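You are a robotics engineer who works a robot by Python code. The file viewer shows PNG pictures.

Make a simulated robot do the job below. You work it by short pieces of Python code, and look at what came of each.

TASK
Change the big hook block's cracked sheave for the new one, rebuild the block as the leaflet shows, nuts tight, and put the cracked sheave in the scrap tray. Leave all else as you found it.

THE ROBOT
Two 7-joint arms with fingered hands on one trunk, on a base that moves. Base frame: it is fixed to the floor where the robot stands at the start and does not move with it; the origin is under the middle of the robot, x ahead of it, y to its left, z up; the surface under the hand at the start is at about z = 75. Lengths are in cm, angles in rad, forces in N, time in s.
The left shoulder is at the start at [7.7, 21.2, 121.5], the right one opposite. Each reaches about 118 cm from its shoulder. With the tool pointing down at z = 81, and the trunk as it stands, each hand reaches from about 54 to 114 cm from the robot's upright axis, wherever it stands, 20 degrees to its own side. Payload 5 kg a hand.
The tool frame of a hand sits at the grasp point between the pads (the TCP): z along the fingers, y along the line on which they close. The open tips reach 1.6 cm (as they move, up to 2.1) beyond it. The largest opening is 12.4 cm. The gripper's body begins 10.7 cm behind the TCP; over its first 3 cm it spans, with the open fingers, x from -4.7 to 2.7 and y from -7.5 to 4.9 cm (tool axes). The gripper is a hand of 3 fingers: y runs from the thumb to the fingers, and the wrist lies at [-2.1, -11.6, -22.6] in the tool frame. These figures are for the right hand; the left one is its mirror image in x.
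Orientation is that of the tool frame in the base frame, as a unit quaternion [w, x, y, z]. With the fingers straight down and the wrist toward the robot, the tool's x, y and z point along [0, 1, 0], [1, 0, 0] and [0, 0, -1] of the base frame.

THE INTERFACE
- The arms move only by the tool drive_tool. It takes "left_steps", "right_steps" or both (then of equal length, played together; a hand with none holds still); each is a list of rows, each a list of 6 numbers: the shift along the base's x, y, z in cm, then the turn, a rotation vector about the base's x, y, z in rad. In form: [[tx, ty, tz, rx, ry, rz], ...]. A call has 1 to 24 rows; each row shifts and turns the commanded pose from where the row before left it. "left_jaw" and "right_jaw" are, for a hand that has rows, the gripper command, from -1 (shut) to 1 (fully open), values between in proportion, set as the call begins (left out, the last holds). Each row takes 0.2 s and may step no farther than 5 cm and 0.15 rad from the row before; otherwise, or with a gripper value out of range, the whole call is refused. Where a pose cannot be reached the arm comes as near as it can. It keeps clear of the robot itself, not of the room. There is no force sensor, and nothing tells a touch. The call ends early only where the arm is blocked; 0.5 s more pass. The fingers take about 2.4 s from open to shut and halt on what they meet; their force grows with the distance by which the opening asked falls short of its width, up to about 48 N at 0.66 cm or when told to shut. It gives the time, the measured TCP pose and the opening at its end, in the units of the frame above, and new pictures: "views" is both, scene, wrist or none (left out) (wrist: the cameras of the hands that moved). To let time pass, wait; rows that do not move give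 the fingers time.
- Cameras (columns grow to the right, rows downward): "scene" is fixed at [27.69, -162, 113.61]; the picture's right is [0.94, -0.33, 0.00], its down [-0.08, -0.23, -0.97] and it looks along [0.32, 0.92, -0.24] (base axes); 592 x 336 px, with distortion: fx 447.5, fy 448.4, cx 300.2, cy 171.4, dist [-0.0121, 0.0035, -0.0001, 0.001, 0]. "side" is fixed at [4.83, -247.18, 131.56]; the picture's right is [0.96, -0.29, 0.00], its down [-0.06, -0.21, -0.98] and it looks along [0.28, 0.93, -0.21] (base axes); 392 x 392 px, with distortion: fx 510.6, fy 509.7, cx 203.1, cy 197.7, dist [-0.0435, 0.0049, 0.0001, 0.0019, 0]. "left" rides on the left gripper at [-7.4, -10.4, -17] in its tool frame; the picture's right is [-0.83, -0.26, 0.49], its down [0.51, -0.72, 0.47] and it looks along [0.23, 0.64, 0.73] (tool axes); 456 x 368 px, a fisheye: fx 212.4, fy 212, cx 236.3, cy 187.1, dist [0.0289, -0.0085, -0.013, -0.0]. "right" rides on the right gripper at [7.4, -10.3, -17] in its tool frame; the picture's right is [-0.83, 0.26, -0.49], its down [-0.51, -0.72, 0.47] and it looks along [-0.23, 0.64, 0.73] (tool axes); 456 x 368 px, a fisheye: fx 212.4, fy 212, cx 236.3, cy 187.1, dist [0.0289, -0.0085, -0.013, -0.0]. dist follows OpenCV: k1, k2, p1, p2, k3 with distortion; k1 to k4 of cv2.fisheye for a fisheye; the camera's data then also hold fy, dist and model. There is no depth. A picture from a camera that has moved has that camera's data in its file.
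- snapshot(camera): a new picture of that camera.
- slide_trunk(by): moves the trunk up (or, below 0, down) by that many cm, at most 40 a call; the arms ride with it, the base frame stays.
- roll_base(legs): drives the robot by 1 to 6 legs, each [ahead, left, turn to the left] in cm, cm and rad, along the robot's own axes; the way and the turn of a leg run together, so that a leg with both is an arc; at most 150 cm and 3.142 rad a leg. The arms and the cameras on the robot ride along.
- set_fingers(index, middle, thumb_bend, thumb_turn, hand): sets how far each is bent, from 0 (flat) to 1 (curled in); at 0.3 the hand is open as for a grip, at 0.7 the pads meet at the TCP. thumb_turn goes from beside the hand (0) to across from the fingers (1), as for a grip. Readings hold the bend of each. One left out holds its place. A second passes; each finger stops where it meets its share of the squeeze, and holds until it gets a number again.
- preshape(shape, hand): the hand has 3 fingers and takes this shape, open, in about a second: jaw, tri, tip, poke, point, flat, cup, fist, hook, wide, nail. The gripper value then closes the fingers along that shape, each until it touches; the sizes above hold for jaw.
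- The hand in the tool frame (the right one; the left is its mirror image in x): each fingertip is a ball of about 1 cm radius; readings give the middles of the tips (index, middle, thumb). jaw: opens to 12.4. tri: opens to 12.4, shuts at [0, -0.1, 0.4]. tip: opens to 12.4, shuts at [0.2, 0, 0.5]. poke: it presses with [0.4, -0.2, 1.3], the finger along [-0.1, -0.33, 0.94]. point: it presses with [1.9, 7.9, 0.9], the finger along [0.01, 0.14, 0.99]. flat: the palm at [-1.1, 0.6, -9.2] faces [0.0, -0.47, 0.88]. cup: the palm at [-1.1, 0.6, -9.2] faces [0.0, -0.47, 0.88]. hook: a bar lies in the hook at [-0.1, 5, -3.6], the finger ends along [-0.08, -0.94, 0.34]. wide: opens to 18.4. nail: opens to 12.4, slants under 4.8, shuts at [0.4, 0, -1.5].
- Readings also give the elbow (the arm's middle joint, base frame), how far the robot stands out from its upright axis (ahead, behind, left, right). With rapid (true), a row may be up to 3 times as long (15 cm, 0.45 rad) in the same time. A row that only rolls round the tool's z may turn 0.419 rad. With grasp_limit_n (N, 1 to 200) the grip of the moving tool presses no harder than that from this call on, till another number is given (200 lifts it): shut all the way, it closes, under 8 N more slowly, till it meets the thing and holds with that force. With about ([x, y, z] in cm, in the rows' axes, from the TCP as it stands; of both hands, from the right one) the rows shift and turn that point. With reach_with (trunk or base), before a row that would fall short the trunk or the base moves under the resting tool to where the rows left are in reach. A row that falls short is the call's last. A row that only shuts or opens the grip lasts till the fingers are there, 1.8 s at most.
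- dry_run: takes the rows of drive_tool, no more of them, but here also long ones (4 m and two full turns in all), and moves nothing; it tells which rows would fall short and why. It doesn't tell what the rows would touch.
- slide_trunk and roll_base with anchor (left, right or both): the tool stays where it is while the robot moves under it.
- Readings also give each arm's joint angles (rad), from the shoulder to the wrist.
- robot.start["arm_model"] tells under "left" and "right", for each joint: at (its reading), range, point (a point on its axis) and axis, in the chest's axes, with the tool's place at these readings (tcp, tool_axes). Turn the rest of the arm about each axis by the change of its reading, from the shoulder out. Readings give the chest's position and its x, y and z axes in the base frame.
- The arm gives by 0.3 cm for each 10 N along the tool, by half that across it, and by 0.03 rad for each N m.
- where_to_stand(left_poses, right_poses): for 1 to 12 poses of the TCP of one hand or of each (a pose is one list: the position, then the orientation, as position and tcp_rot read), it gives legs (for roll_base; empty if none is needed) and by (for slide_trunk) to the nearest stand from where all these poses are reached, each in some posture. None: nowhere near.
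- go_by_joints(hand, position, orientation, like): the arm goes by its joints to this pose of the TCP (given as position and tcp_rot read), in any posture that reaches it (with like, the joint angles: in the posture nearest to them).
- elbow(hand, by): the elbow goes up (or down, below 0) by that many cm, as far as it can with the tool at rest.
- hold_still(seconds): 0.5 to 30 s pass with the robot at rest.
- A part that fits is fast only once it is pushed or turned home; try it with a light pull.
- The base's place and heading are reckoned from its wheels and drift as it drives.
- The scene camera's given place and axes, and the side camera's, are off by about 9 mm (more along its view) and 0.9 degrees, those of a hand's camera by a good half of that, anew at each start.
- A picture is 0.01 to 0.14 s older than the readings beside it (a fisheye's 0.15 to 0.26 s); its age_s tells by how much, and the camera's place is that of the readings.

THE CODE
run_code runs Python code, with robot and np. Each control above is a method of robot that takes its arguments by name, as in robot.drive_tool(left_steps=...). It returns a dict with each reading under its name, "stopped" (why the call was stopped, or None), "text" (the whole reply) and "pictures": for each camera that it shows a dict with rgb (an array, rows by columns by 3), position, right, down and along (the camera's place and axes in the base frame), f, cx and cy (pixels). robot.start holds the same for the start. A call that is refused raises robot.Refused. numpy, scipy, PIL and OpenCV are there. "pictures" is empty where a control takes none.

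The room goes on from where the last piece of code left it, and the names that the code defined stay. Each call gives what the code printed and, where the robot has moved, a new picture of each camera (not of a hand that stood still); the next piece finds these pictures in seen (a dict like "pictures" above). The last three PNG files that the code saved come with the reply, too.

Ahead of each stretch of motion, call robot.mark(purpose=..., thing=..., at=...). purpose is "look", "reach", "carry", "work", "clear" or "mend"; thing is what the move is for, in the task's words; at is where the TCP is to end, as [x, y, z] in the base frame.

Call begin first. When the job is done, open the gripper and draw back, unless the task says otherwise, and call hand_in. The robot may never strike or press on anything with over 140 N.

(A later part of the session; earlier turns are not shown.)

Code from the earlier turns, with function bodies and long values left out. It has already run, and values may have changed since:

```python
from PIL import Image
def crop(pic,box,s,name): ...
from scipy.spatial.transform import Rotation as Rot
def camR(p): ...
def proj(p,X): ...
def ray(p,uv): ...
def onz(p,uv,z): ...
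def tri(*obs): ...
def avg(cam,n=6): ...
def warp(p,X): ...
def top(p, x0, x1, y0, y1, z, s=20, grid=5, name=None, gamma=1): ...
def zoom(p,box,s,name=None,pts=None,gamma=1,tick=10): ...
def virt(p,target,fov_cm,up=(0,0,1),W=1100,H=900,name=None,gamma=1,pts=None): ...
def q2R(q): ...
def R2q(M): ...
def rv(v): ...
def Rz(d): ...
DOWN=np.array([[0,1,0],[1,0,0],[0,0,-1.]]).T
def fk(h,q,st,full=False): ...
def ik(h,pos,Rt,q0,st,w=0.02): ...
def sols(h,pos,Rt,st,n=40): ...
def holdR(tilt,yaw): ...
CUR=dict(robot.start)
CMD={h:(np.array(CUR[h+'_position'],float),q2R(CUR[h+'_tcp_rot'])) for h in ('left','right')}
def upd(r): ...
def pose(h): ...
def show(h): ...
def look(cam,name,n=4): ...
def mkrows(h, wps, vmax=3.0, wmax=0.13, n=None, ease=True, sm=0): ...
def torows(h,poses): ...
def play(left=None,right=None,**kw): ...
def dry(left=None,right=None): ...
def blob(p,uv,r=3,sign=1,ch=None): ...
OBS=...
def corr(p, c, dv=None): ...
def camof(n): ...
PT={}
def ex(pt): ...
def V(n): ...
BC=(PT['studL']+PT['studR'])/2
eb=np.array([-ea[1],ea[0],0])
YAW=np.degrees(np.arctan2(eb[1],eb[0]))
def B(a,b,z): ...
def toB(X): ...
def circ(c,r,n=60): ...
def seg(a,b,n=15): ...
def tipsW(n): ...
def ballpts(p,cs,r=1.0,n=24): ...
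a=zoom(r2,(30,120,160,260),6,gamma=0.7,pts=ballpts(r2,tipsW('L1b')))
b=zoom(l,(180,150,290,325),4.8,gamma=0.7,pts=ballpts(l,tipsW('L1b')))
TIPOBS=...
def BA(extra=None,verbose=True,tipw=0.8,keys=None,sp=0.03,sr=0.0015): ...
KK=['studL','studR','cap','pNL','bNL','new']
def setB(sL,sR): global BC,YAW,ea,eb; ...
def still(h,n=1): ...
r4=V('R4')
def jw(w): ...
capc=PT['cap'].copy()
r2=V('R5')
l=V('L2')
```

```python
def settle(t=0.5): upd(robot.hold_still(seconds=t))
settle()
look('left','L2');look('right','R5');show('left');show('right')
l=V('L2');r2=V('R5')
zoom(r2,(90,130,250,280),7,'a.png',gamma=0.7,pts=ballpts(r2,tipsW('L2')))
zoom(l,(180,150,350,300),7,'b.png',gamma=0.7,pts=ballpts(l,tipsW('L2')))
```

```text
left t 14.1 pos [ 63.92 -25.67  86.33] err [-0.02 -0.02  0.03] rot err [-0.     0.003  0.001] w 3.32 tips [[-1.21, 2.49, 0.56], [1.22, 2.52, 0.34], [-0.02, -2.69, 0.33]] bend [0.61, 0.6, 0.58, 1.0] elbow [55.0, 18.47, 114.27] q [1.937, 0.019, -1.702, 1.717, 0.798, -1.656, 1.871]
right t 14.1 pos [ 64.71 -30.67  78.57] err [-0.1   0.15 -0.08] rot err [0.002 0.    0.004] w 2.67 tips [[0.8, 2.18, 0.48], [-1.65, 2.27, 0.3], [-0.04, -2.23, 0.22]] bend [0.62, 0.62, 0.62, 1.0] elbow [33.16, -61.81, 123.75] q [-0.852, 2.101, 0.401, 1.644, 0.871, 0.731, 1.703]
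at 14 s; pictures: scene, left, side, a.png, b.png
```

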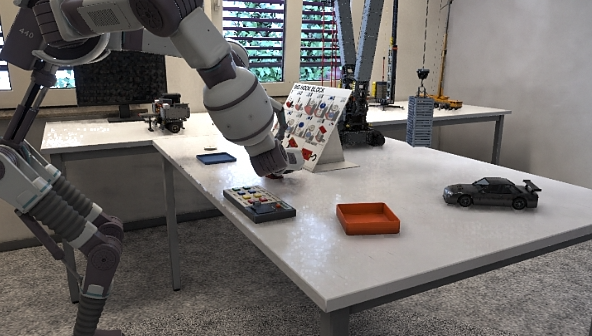

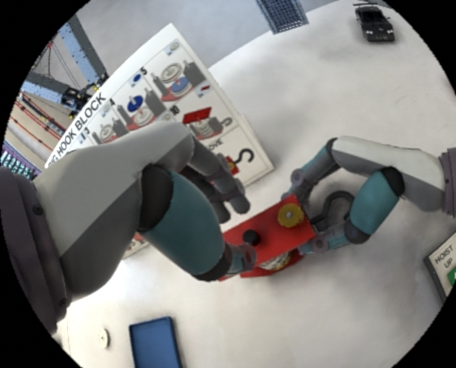

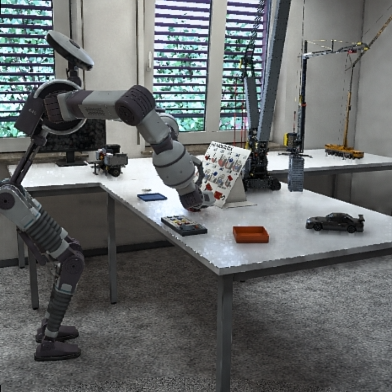

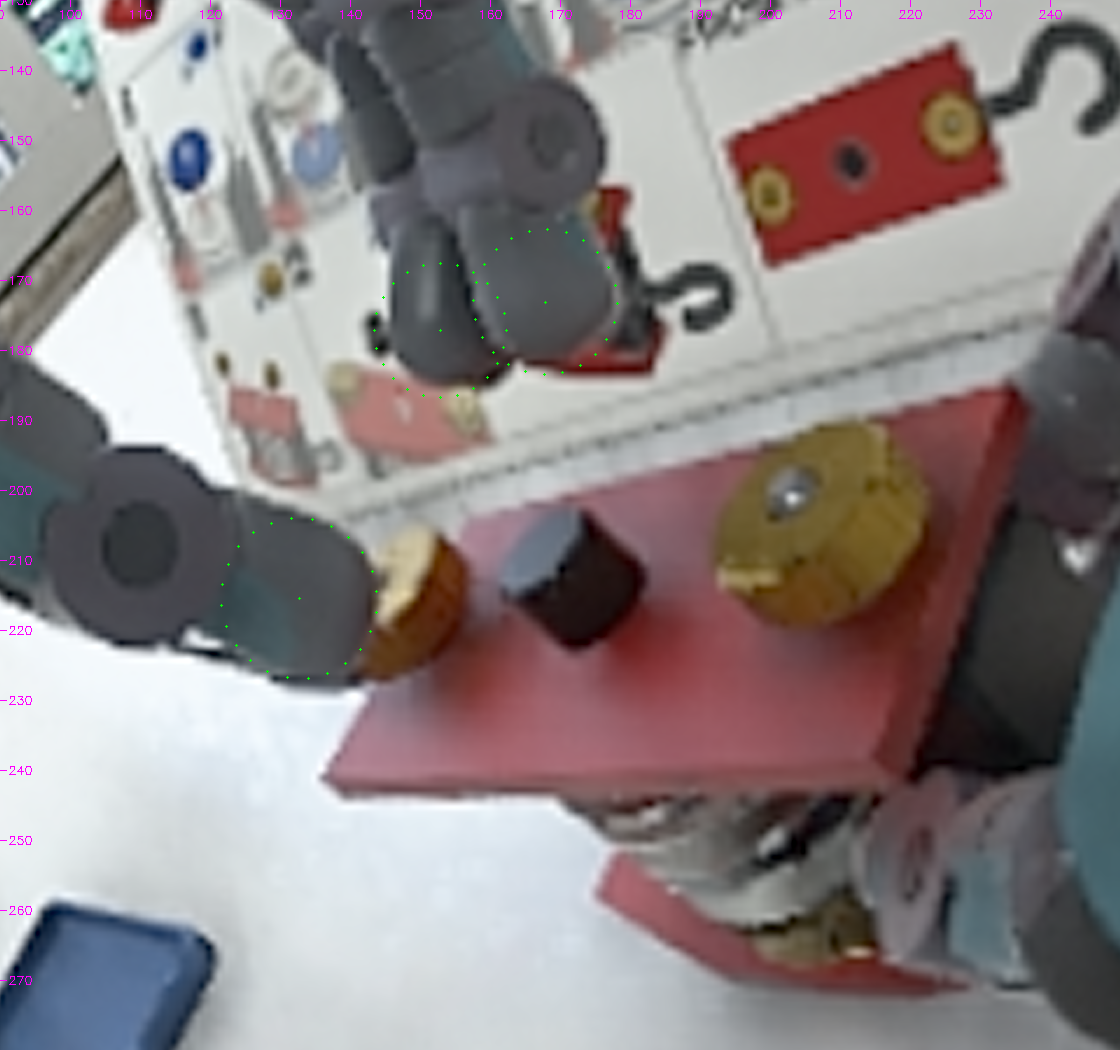

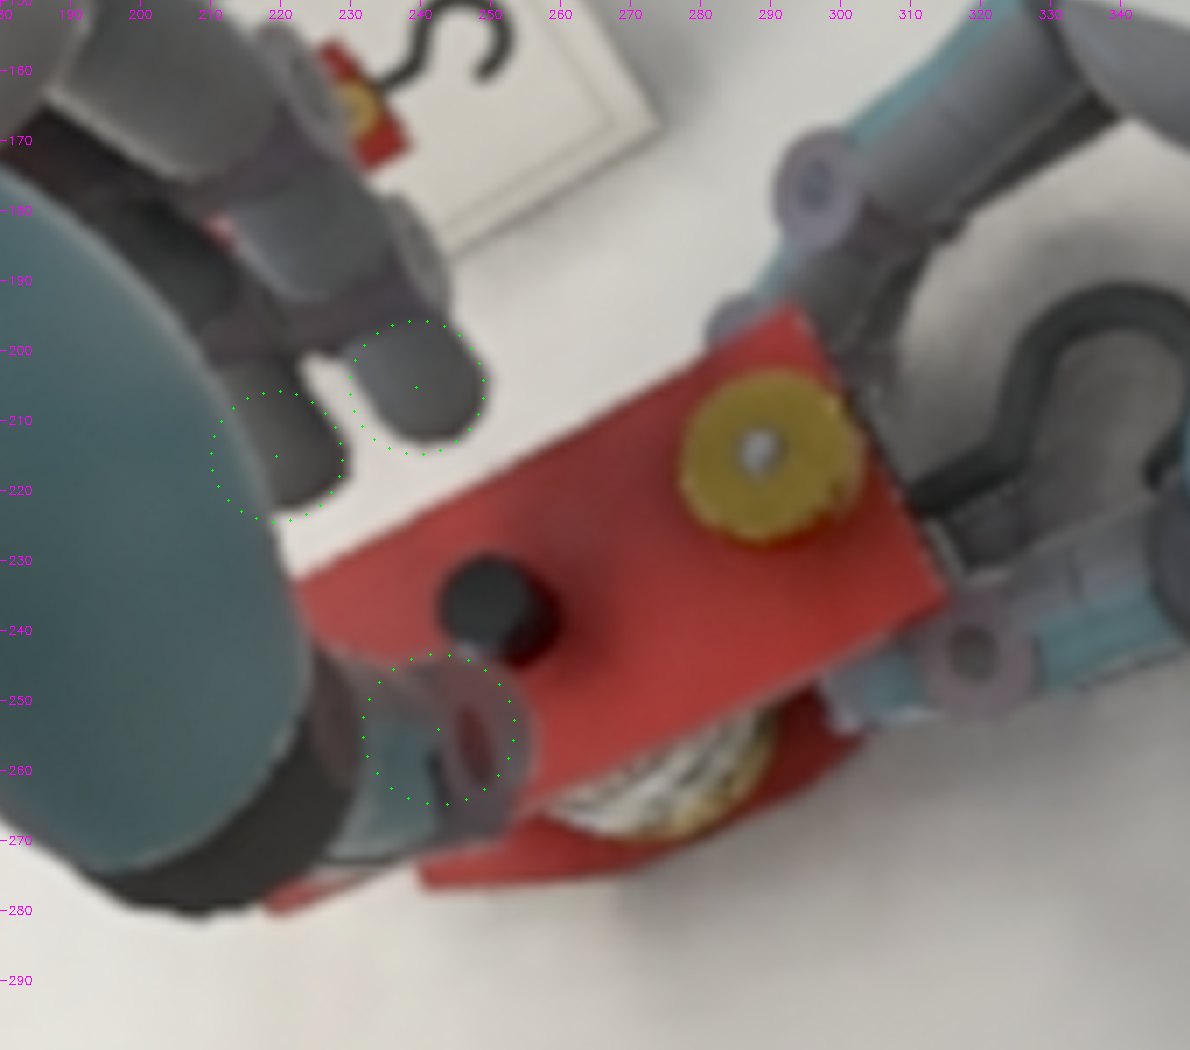

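```python
OBS['L2']=dict(studR=(288.5,214.3),cap=(249.8,236),pFR=(293.3,193),pNR=(315.3,235),lBR=(274.5,168.2),bNL=(239.8,277))
l=V('L2')
for k,rr,sg,ch in[('b4',3.5,-1,[1,0,0]),('r10',3.5,-1,[0,1,0]),('new',1.8,-1,None)]:
    uv=proj(l,PT[k]);OBS['L2'][k]=blob(l,uv,rr,sg,ch);print(k,uv.round(1),OBS['L2'][k])
OBS['R5']=dict(OBS.pop('R4'))
TIPOBS+=[('L2','L2',0,(240.7,204.7)),('L2','L2',1,(220.7,214.8)),('R5','L2',2,(132.5,215.5)),('R5','L2',0,(167.5,171.8))]
BA(ex,keys=KK,sp=0.05,sr=0.002)
setB(PT['studL'].copy(),PT['studR'].copy());print(BC,YAW,toB(PT['cap']))
capc=PT['cap'].copy();RL=Rz(YAW)@DOWN
G=np.r_[capc[:2],83.42]-0.12*eb
robot.mark(purpose='reach',thing='axle cap',at=G.round(1).tolist())
play(left=mkrows('left',[(G,RL)],vmax=1.0));show('left')
play(left=still('left'),left_jaw=-1,grasp_limit_n=20);settle();show('left')
look('left','L3');look('right','R6')
l=V('L3');r2=V('R6')
a=zoom(r2,(120,160,240,280),6,gamma=0.7,pts=ballpts(r2,tipsW('L3')))
b=zoom(l,(190,170,310,290),6,gamma=0.7,pts=ballpts(l,tipsW('L3')))
Image.fromarray(np.hstack([a,b])).save('a.png')
```

```text
b4 [134.3  77.7] (np.float64(136.69), np.float64(77.45))
r10 [202.9  87.6] (np.float64(204.85), np.float64(87.65))
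new [101.4 338.4] (np.float64(101.92), np.float64(337.5))
L0 rms 0.34 {'cap': [1.4, -0.0], 'lnR': [-0.0, 0.9]} [ 0.009  0.013 -0.009  0.002 -0.     0.002]
R0 rms 0.24 {} [-0.014  0.028  0.008  0.003  0.     0.   ]
L1 rms 0.16 {} [ 0.012 -0.101 -0.056 -0.004  0.001 -0.003]
R1 rms 0.26 {'pNR': [-0.8, -0.9]} [ 0.056  0.017  0.012  0.     0.001 -0.   ]
C0 rms 0.41 {'studR': [-0.5, 1.0], 'pNR': [-1.3, 0.5]} 
D0 rms 0.48 {'pNL': [-1.1, -0.4], 'pFR': [0.8, 0.4]} 
R2 rms 0.15 {} [ 0.104 -0.07   0.01  -0.001  0.002 -0.001]
L1b rms 0.17 {} [ 0.005 -0.023 -0.024  0.     0.    -0.001]
L1d rms 0.21 {} [0.004 0.024 0.002 0.    0.001 0.001]
L2 rms 0.30 {'cap': [-0.8, 0.4]} [-0.061  0.107  0.086  0.    -0.002  0.002]
R5 rms 0.24 {} [-0.132 -0.001 -0.014 -0.001 -0.002 -0.001]
 tip L1b R2 2 [-1.2 -0.1]
 tip L1b R2 0 [-0.5  1.4]
 tip L1b R2 1 [-0.7  0.8]
 tip R2 R2 0 [0.7 0.8]
 tip R2 R2 1 [0.5 0. ]
 tip R2 L1b 2 [ 0.1 -1. ]
 tip R2 L1b 0 [0.7 0.2]
 tip L1b L1b 1 [1.4 0.5]
 tip L1b L1b 0 [ 1.3 -0.4]
 tip L2 L2 0 [-0.4  0.5]
 tip L2 L2 1 [-0.4  0.2]
 tip R5 L2 2 [-0.4 -1.5]
 tip R5 L2 0 [-0.2  0.2]
cost 121.28175951143004
left [-0.2341  0.0629  0.3442 -0.0112 -0.0036 -0.0007] sd [0.0751 0.0731 0.066  0.0027 0.0025 0.0021]
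right [0.6802 0.1501 0.7122 0.0011 0.0073 0.011 ] sd [0.075  0.0677 0.079  0.0022 0.0025 0.002 ]
bNL [ 61.61 -19.85  75.66] [0.06 0.07 0.08]
cap [ 63.98 -25.63  83.27] [0.05 0.06 0.06]
new [51.23 20.57 76.  ] [0.12 0.56 0.29]
pNL [ 60.34 -20.04  81.8 ] [0.05 0.07 0.06]
studL [ 63.4  -20.97  83.34] [0.05 0.06 0.06]
studR [ 64.8  -30.5   83.32] [0.05 0.05 0.06]
[ 64.10404072 -25.73412723  83.33066292] 8.352696473669795 [-0.12 -0.11 83.27]
left t 15.5 pos [ 63.77 -25.66  83.41] err [-0.09 -0.01 -0.01] rot err [-0.     0.003  0.001] w 3.27 tips [[-1.2, 2.64, 0.47], [1.22, 2.52, 0.34], [-0.02, -2.69, 0.33]] bend [0.59, 0.6, 0.59, 1.0] elbow [54.81, 18.57, 112.36] q [1.901, 0.017, -1.726, 1.702, 0.757, -1.639, 1.88]
left t 17.1 pos [ 63.84 -25.63  83.57] err [-0.02  0.02  0.15] rot err [0.001 0.002 0.004] w 0.0 tips [[-1.5, 1.07, 0.63], [1.4, 1.23, 0.56], [0.06, -1.66, 0.56]] bend [0.65, 0.67, 0.69, 1.0] elbow [54.73, 18.47, 112.69] q [1.902, 0.017, -1.724, 1.702, 0.757, -1.639, 1.88]
at 17 s; pictures: scene, left, side, a.png
```

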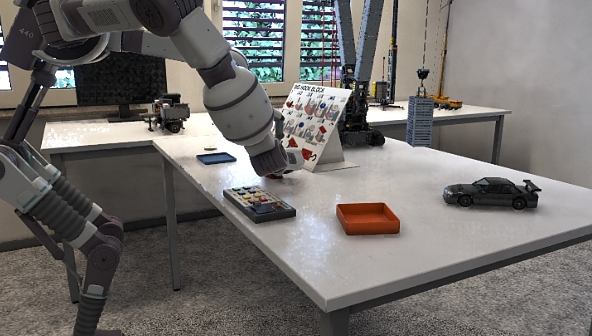

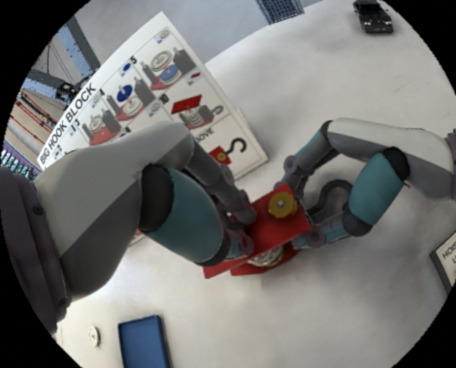

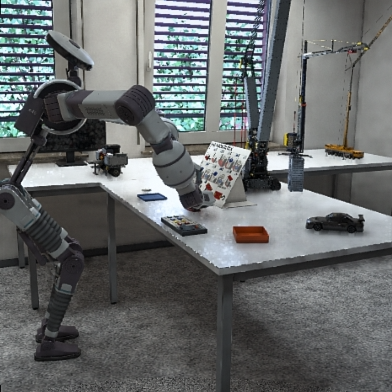

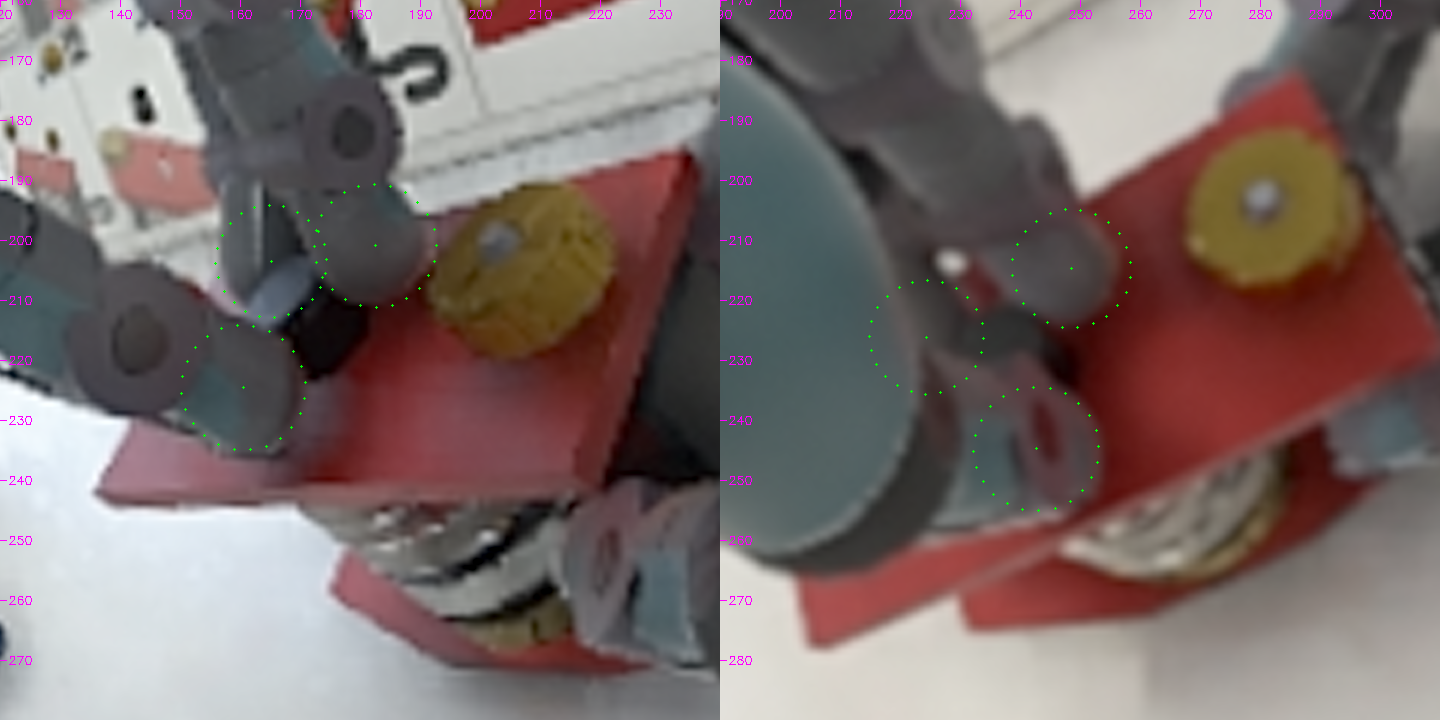

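```python
robot.mark(purpose='work',thing='axle cap (pull off)',at=(G+[0,0,2.6]).round(1).tolist())
play(left=mkrows('left',[(G+[0,0,2.6],RL)],vmax=0.35));settle();show('left');show('right')
def both(nl,nr,boxr=(120,150,250,280),boxl=(180,170,310,300),s=5.5,pts=None,g=0.7,tips=False):
    look('left',nl);look('right',nr);l=V(nl);r=V(nr)
    a=zoom(r,boxr,s,gamma=g,pts=ballpts(r,tipsW(nl)) if tips else pts);b=zoom(l,boxl,s,gamma=g,pts=ballpts(l,tipsW(nl)) if tips else pts)
    h=max(a.shape[0],b.shape[0]);a=np.pad(a,((0,h-a.shape[0]),(0,0),(0,0)));b=np.pad(b,((0,h-b.shape[0]),(0,0),(0,0)))
    Image.fromarray(np.hstack([a,b])).save('a.png')
both('L4','R7')
```

```text
left t 19.8 pos [ 63.82 -25.62  85.92] err [-0.04  0.03 -0.1 ] rot err [-0.001 -0.002 -0.001] w 0.0 tips [[-1.75, 1.44, 0.61], [1.49, 1.23, 0.71], [-0.06, 0.55, -0.21]] bend [0.63, 0.67, 0.76, 1.0] elbow [54.97, 18.64, 113.67] q [1.932, 0.021, -1.702, 1.721, 0.785, -1.656, 1.873]
right t 19.8 pos [ 64.77 -30.73  78.49] err [-0.04  0.09 -0.16] rot err [0.002 0.001 0.002] w 2.6 tips [[0.8, 2.18, 0.48], [-1.49, 2.3, 0.42], [-0.04, -2.23, 0.22]] bend [0.62, 0.62, 0.62, 1.0] elbow [32.94, -61.75, 123.52] q [-0.848, 2.1, 0.401, 1.648, 0.871, 0.726, 1.703]
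at 20 s; pictures: scene, left, side, a.png
```

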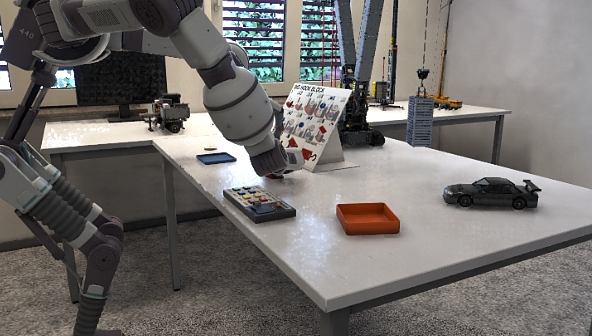

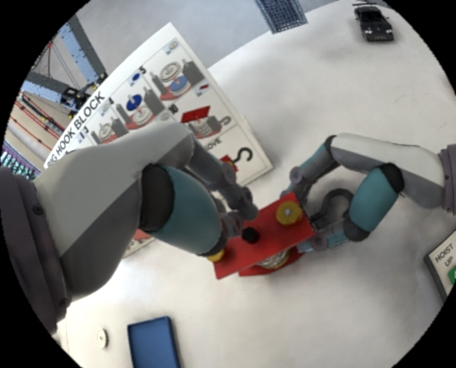

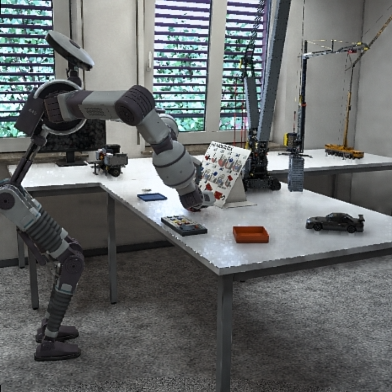

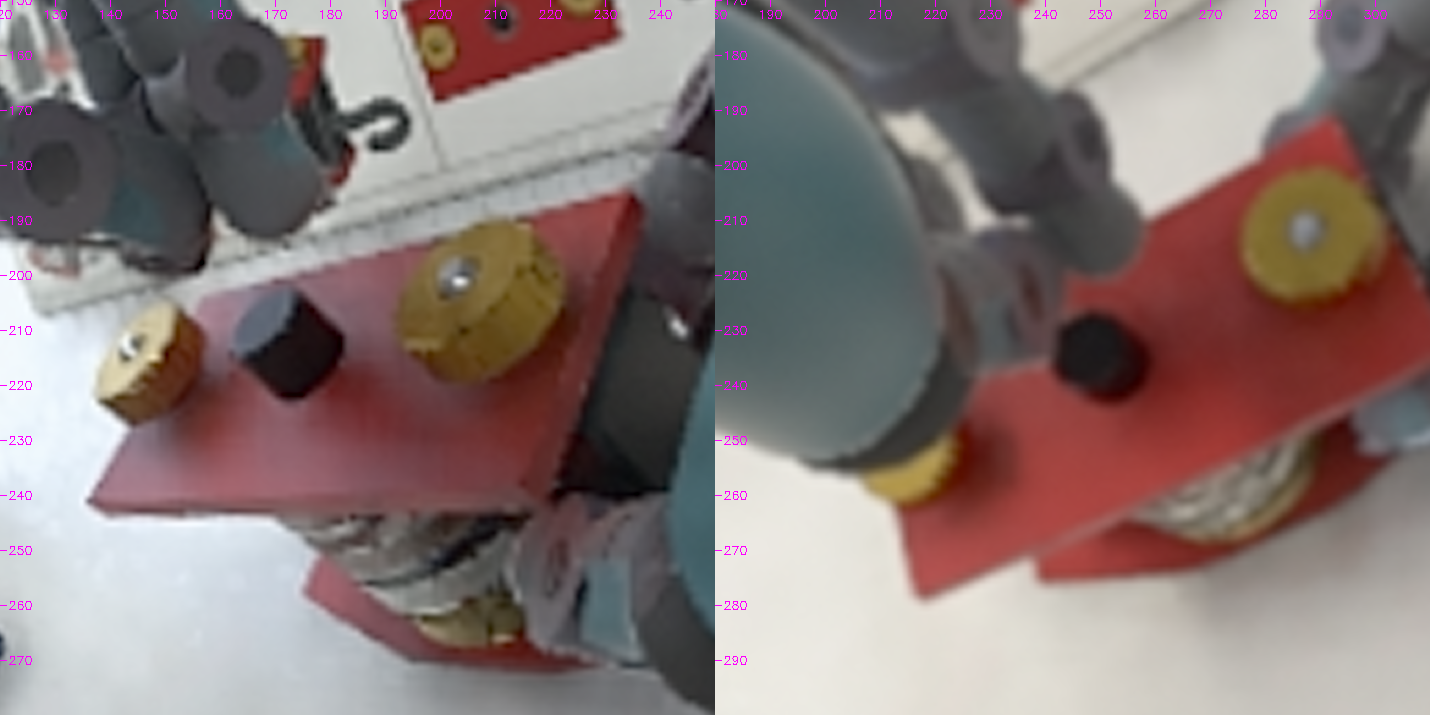

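```python
Pl=np.array([PT[k] for k in('lnL','lnR','ldot','rBL','rBR','rTL','rTR','b4','r10','s5')]);c0=Pl.mean(0);u,s_,vt=np.linalg.svd(Pl-c0);nl=vt[2]*np.sign(vt[2][2])
lu=np.cross([0,0,1.],nl);lu/=np.linalg.norm(lu);lu*=np.sign(-lu[1]);lv=np.cross(nl,lu);lv*=np.sign(lv[2]);LO=PT['lBR']-nl*((PT['lBR']-c0)@nl)
def leaf(p,u0,u1,v0,v1,s=40,gamma=1):
    uu,vv=np.meshgrid(np.arange(u0,u1,1/s),np.arange(v1,v0,-1/s))
    im=warp(p,LO+uu[...,None]*lu+vv[...,None]*lv);return (255*(im/255.)**gamma).astype(np.uint8)
ims=[leaf(V(n),-43,-20,-1,11,55,1.2) for n in('L0','R7')]
Image.fromarray(np.vstack(ims)).save('a.png')
Image.fromarray(leaf(V('R7'),-44,1,-1,31,28,1.2)).save('b.png')
Image.fromarray(np.hstack([zoom(V('R7'),(155,192,190,230),18,gamma=0.45),zoom(V('L4'),(232,216,267,254),18,gamma=0.45)])).save('c.png')
```

```text
at 20 s; pictures: a.png, b.png, c.png
```

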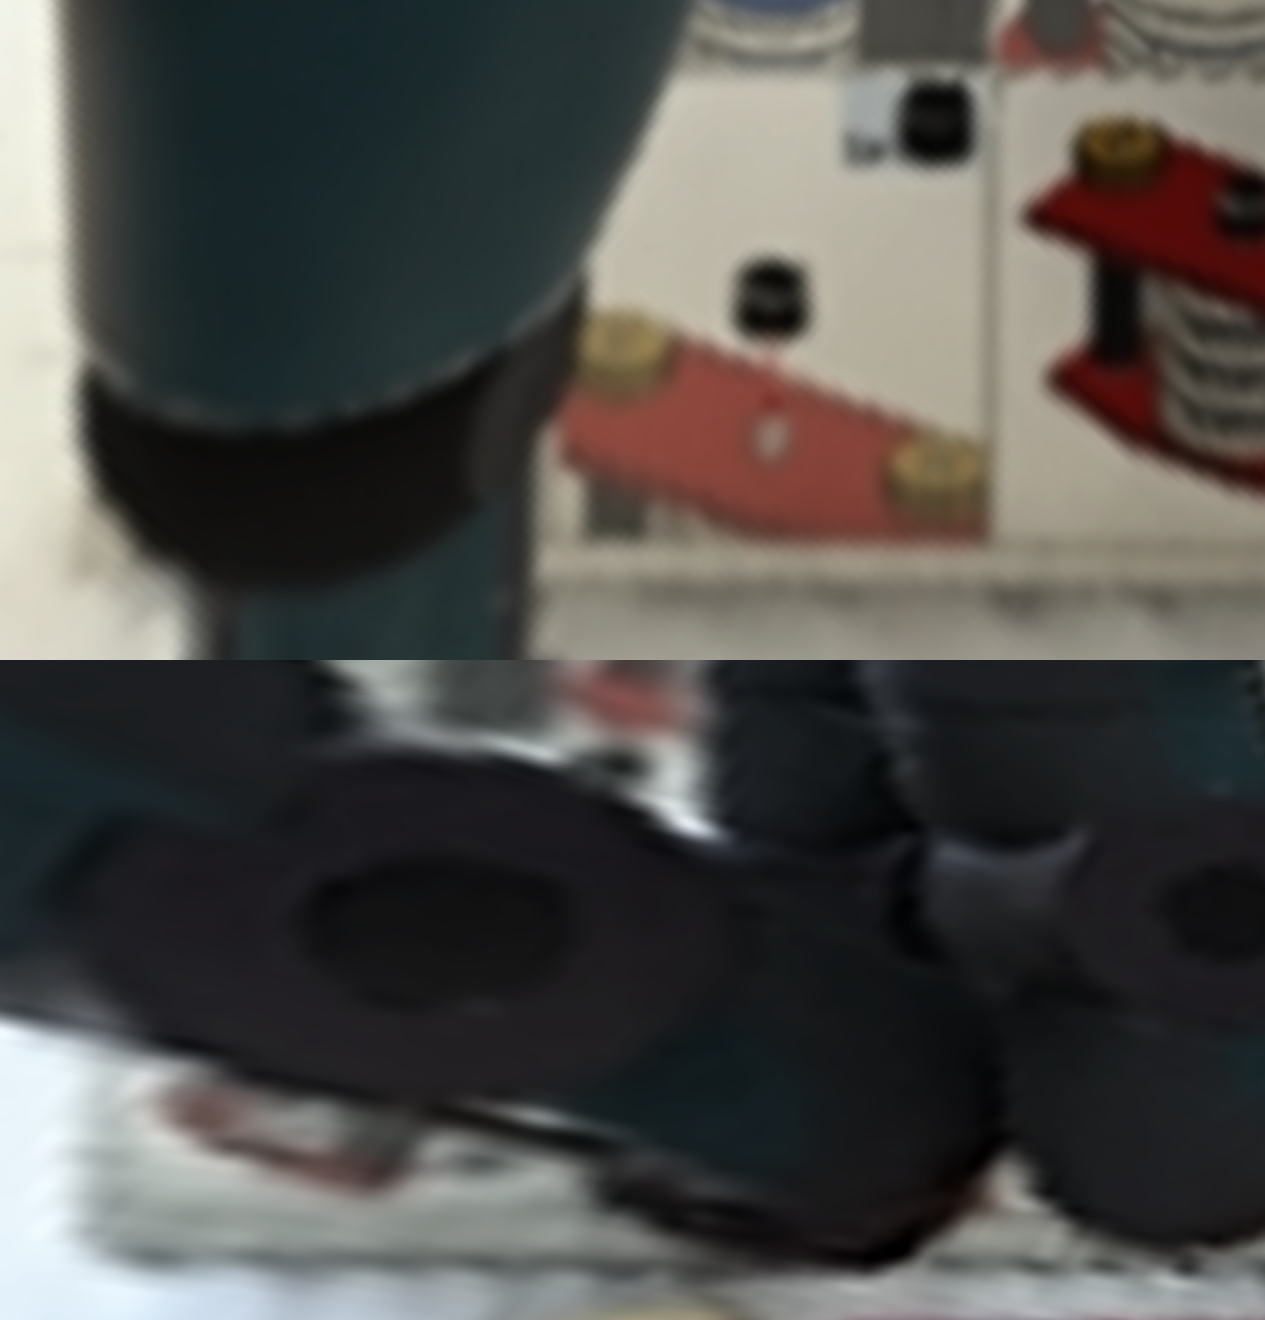

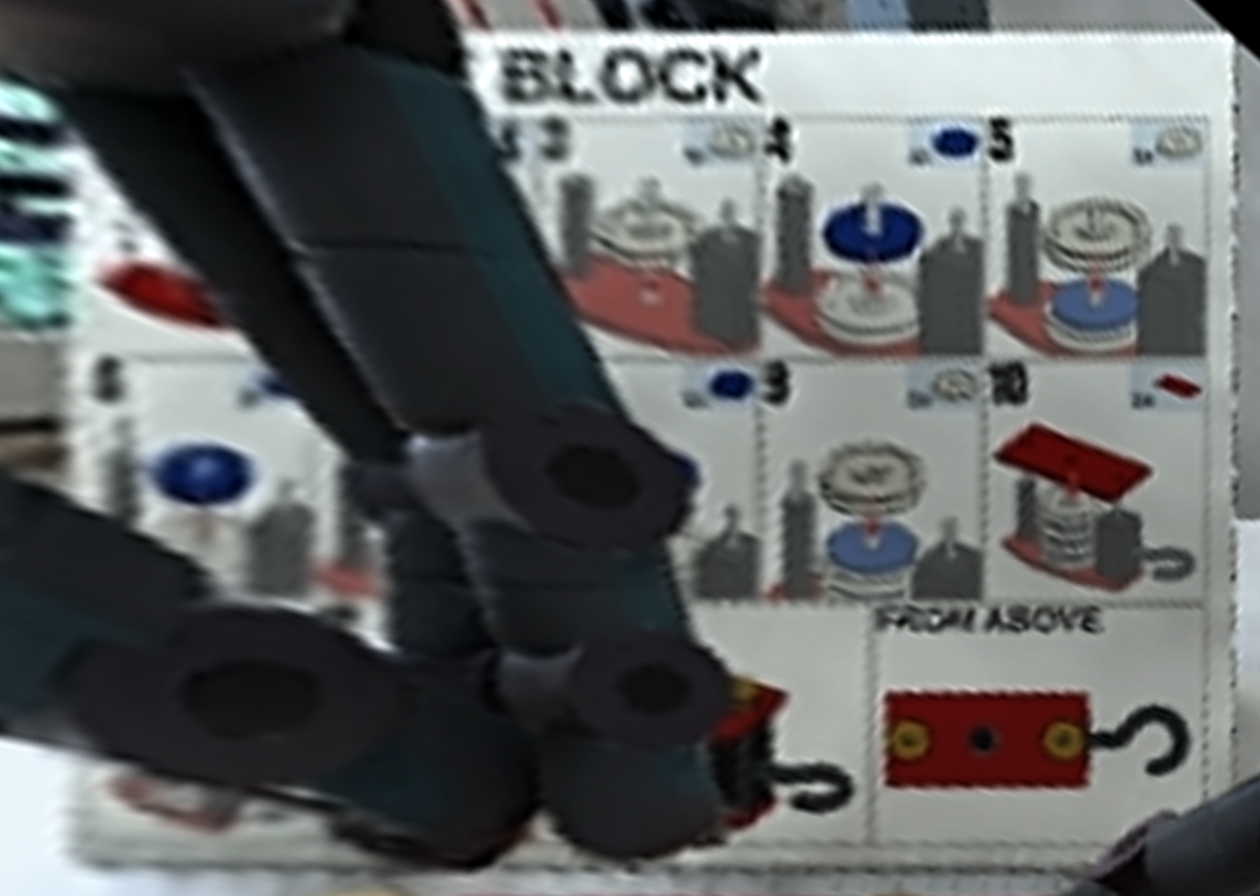

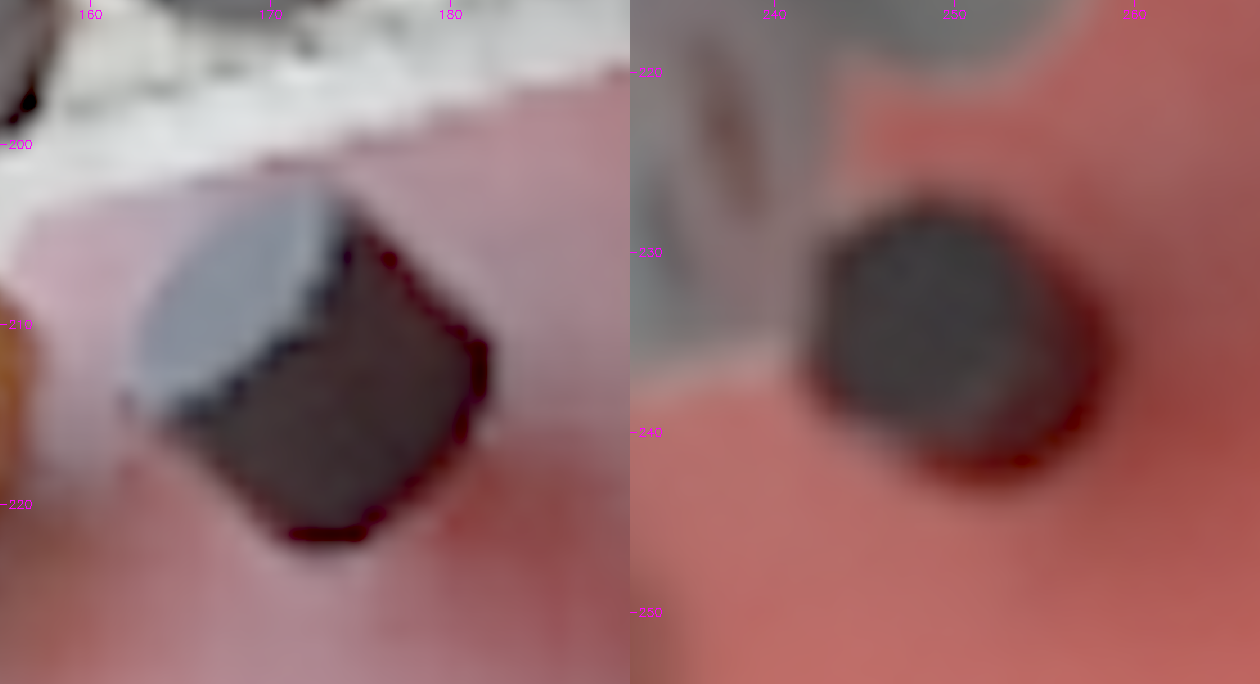

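```python
robot.mark(purpose='mend',thing='axle cap (grip anew after slipping)',at=G.round(1).tolist())
upd(robot.preshape(shape='tip',hand='left'));show('left')
play(left=mkrows('left',[(G+[0,0,1.6],RL)],n=9),left_jaw=jw(2.8),grasp_limit_n=40);settle();show('left')
both('L5','R8',tips=True,boxr=(100,140,250,280),boxl=(170,150,310,300),s=5)
```

```text
left t 20.7 pos [ 63.82 -25.62  85.92] err [-0.04  0.03 -0.1 ] rot err [-0.001 -0.002 -0.   ] w 11.44 tips [[-0.22, 6.65, 0.37], [1.35, -0.43, -5.59], [-0.13, -6.46, 0.43]] bend [0.32, 0.93, 0.33, 0.98] elbow [54.97, 18.64, 113.67] q [1.932, 0.021, -1.702, 1.721, 0.785, -1.658, 1.873]
left t 26.5 pos [ 63.94 -25.67  85.06] err [ 0.08 -0.02  0.04] rot err [-0.001 -0.002 -0.001] w 2.86 tips [[-0.22, 2.66, 0.6], [1.15, -0.49, -5.8], [-0.05, -2.53, 0.31]] bend [0.58, 0.94, 0.61, 1.0] elbow [54.92, 18.59, 113.46] q [1.92, 0.023, -1.71, 1.716, 0.773, -1.649, 1.873]
at 27 s; pictures: scene, left, side, a.png
```

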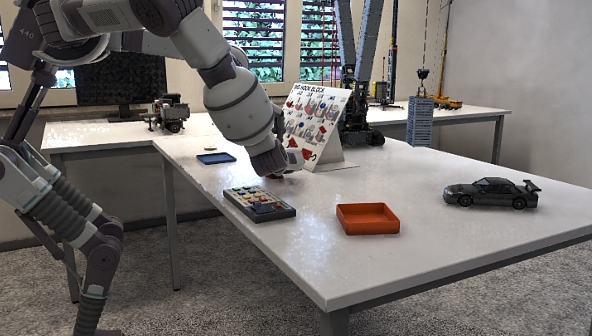

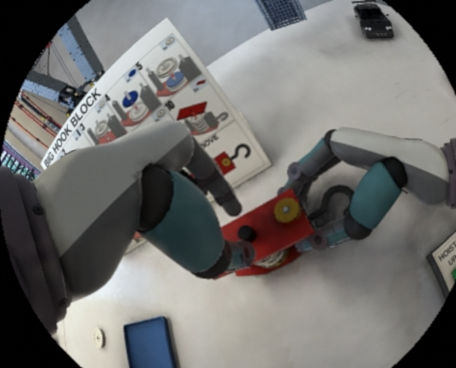

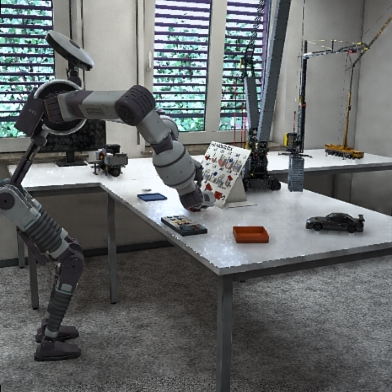

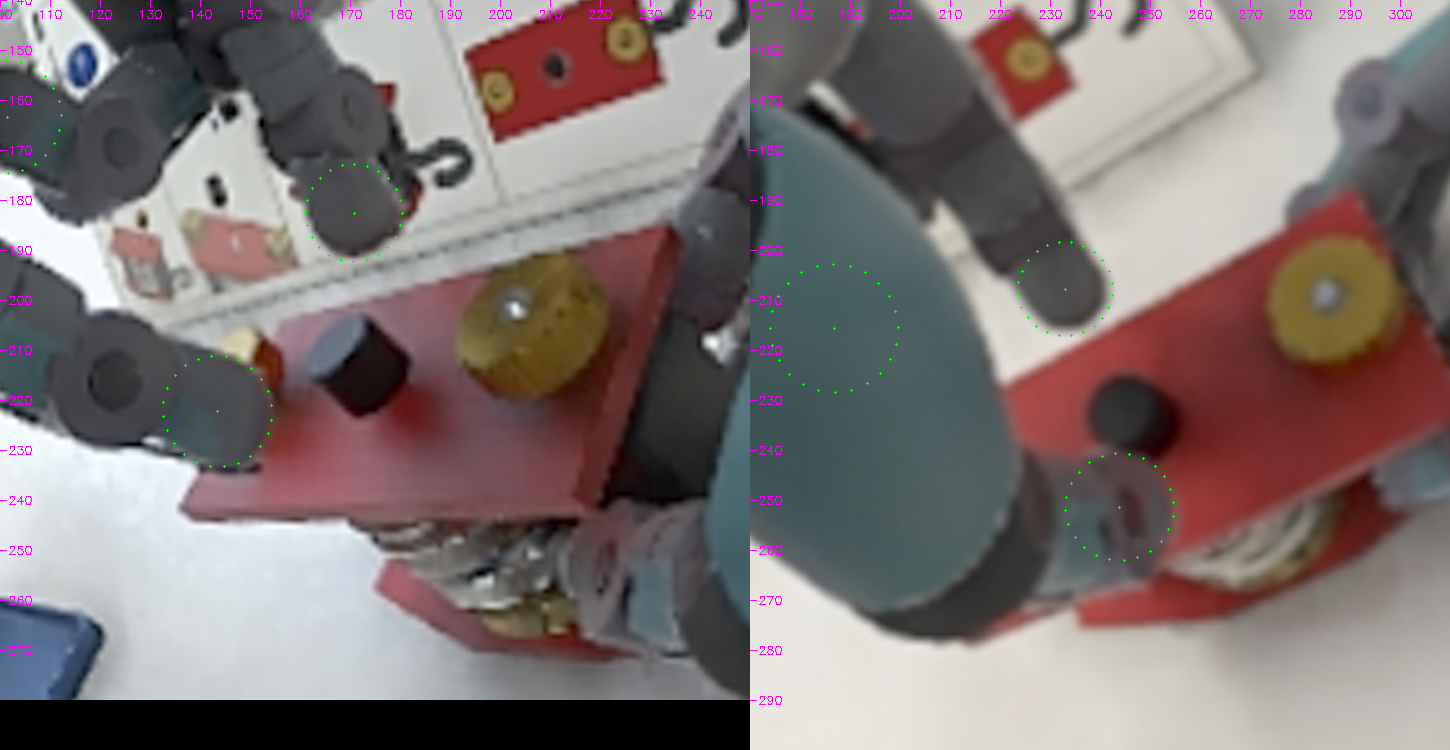

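```python
X,e=tri((V('L5'),(244.3,231.3)),(V('R8'),(167.3,209)));print(X,e,toB(X))
G=np.r_[X[:2],83.2]-RL@np.array([-0.14,0.05,0])
play(left=mkrows('left',[(G,RL)],vmax=0.6),left_jaw=jw(2.3));settle();show('left');show('right')
both('L6','R9',tips=True,boxr=(130,170,220,260),boxl=(195,180,285,270),s=8)
```

```text
[ 64.1  -25.82  83.29] [[0.0, 0.1], [0.0, -0.1]] [ 8.000e-02 -2.000e-02  8.329e+01]
left t 28.3 pos [ 63.94 -25.68  83.49] err [-0.09  0.01  0.29] rot err [-0.005 -0.006 -0.   ] w 2.26 tips [[-0.28, 2.03, 0.42], [1.15, -0.49, -5.8], [-0.04, -2.19, 0.4]] bend [0.62, 0.93, 0.63, 1.0] elbow [54.8, 18.37, 112.56] q [1.901, 0.019, -1.73, 1.7, 0.75, -1.63, 1.88]
right t 28.3 pos [ 64.73 -30.72  78.52] err [-0.08  0.1  -0.13] rot err [0.003 0.006 0.003] w 2.59 tips [[0.92, 2.1, 0.51], [-1.68, 2.17, 0.48], [-0.04, -2.23, 0.22]] bend [0.62, 0.62, 0.62, 1.0] elbow [33.48, -61.65, 123.79] q [-0.855, 2.103, 0.4, 1.642, 0.873, 0.73, 1.707]
at 28 s; pictures: scene, left, side, a.png
```

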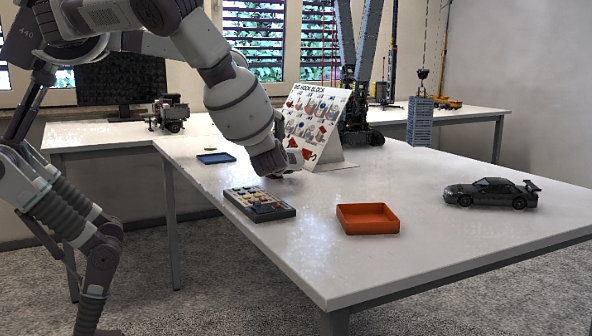

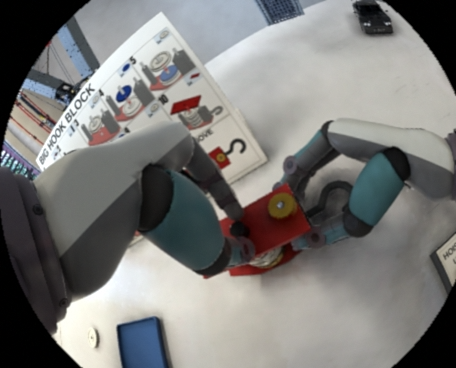

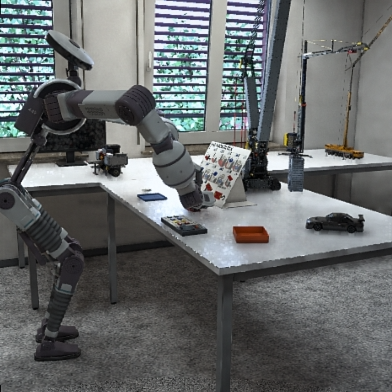

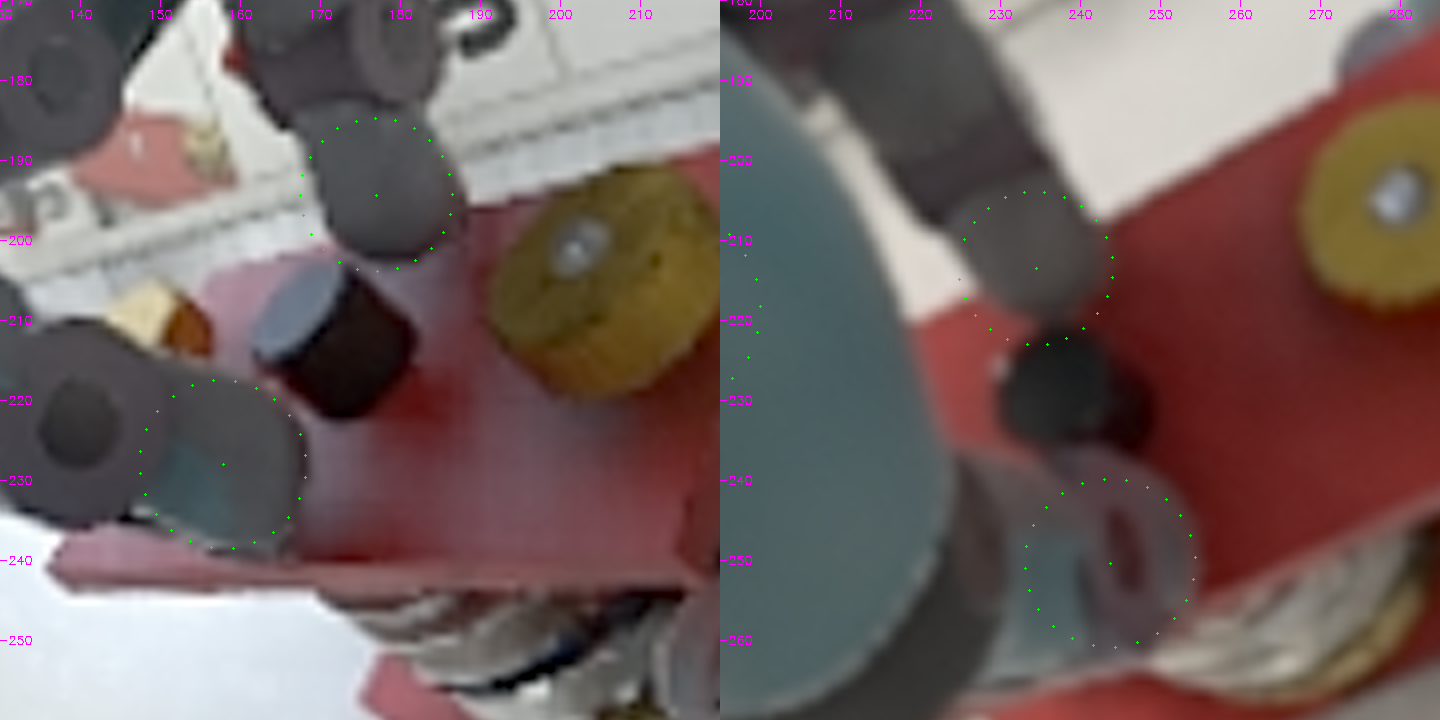

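```python
def brief(h='left'):
    p,Rr=pose(h);print(h,'t',CUR['t'],'cmd',CMD[h][0].round(2),'err',(p-CMD[h][0]).round(2),'rot',Rot.from_matrix(Rr@CMD[h][1].T).as_rotvec().round(3),'w',CUR[h+'_grip_width'],'tips',CUR[h+'_fingertips'])
robot.mark(purpose='work',thing='axle cap (pull off)',at=(G+[0,0,2.6]).round(1).tolist())
play(left=[(G+[0,0,0.12],RL)]*4,left_jaw=-1,grasp_limit_n=40);brief();brief('right')
for dz in (0.55,0.95):
    play(left=mkrows('left',[(G+[0,0,dz],RL)],n=2));brief();brief('right')
settle();brief()
both('L7','R10',tips=True,boxr=(130,170,240,280),boxl=(195,180,305,290),s=6.5)
```

```text
left t 29.6 cmd [ 64.03 -25.69  83.32] err [-0.07  0.05  0.19] rot [-0.005 -0.006  0.001] w 0.47 tips [[-0.38, 1.8, 0.7], [1.27, -0.49, -5.78], [0.06, -1.68, 0.49]]
right t 29.6 cmd [ 64.81 -30.82  78.65] err [-0.13  0.23 -0.15] rot [0.003 0.006 0.003] w 2.54 tips [[0.92, 2.1, 0.51], [-1.69, 2.22, 0.52], [-0.04, -2.23, 0.22]]
left t 30.5 cmd [ 64.03 -25.69  83.75] err [-0.23 -0.3  -0.14] rot [-0.003 -0.    -0.001] w 0.0 tips [[-0.42, 1.0, 0.51], [1.31, -0.52, -6.33], [0.2, -0.87, 0.29]]
right t 30.5 cmd [ 64.81 -30.82  78.65] err [ 0.04  0.34 -0.09] rot [0.    0.002 0.003] w 2.53 tips [[0.92, 2.1, 0.51], [-1.69, 2.22, 0.52], [-0.04, -2.23, 0.22]]
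left t 31.4 cmd [ 64.03 -25.69  84.15] err [-0.07 -0.36 -0.06] rot [-0.007 -0.002 -0.   ] w 0.0 tips [[-0.55, 0.35, 0.41], [1.29, -0.06, -7.01], [1.4, 0.0, -0.04]]
right t 31.4 cmd [ 64.81 -30.82  78.65] err [ 0.05  0.52 -0.13] rot [0.002 0.001 0.002] w 2.52 tips [[0.98, 2.19, 0.48], [-1.69, 2.22, 0.52], [0.05, -2.31, 0.34]]
left t 31.9 cmd [ 64.03 -25.69  84.15] err [-0.02 -0.33 -0.08] rot [-0.007 -0.002 -0.001] w 0.0 tips [[-0.64, -0.07, 0.16], [1.29, -0.06, -7.01], [1.37, -0.08, -0.14]]
at 32 s; pictures: scene, right, left, side, a.png
```

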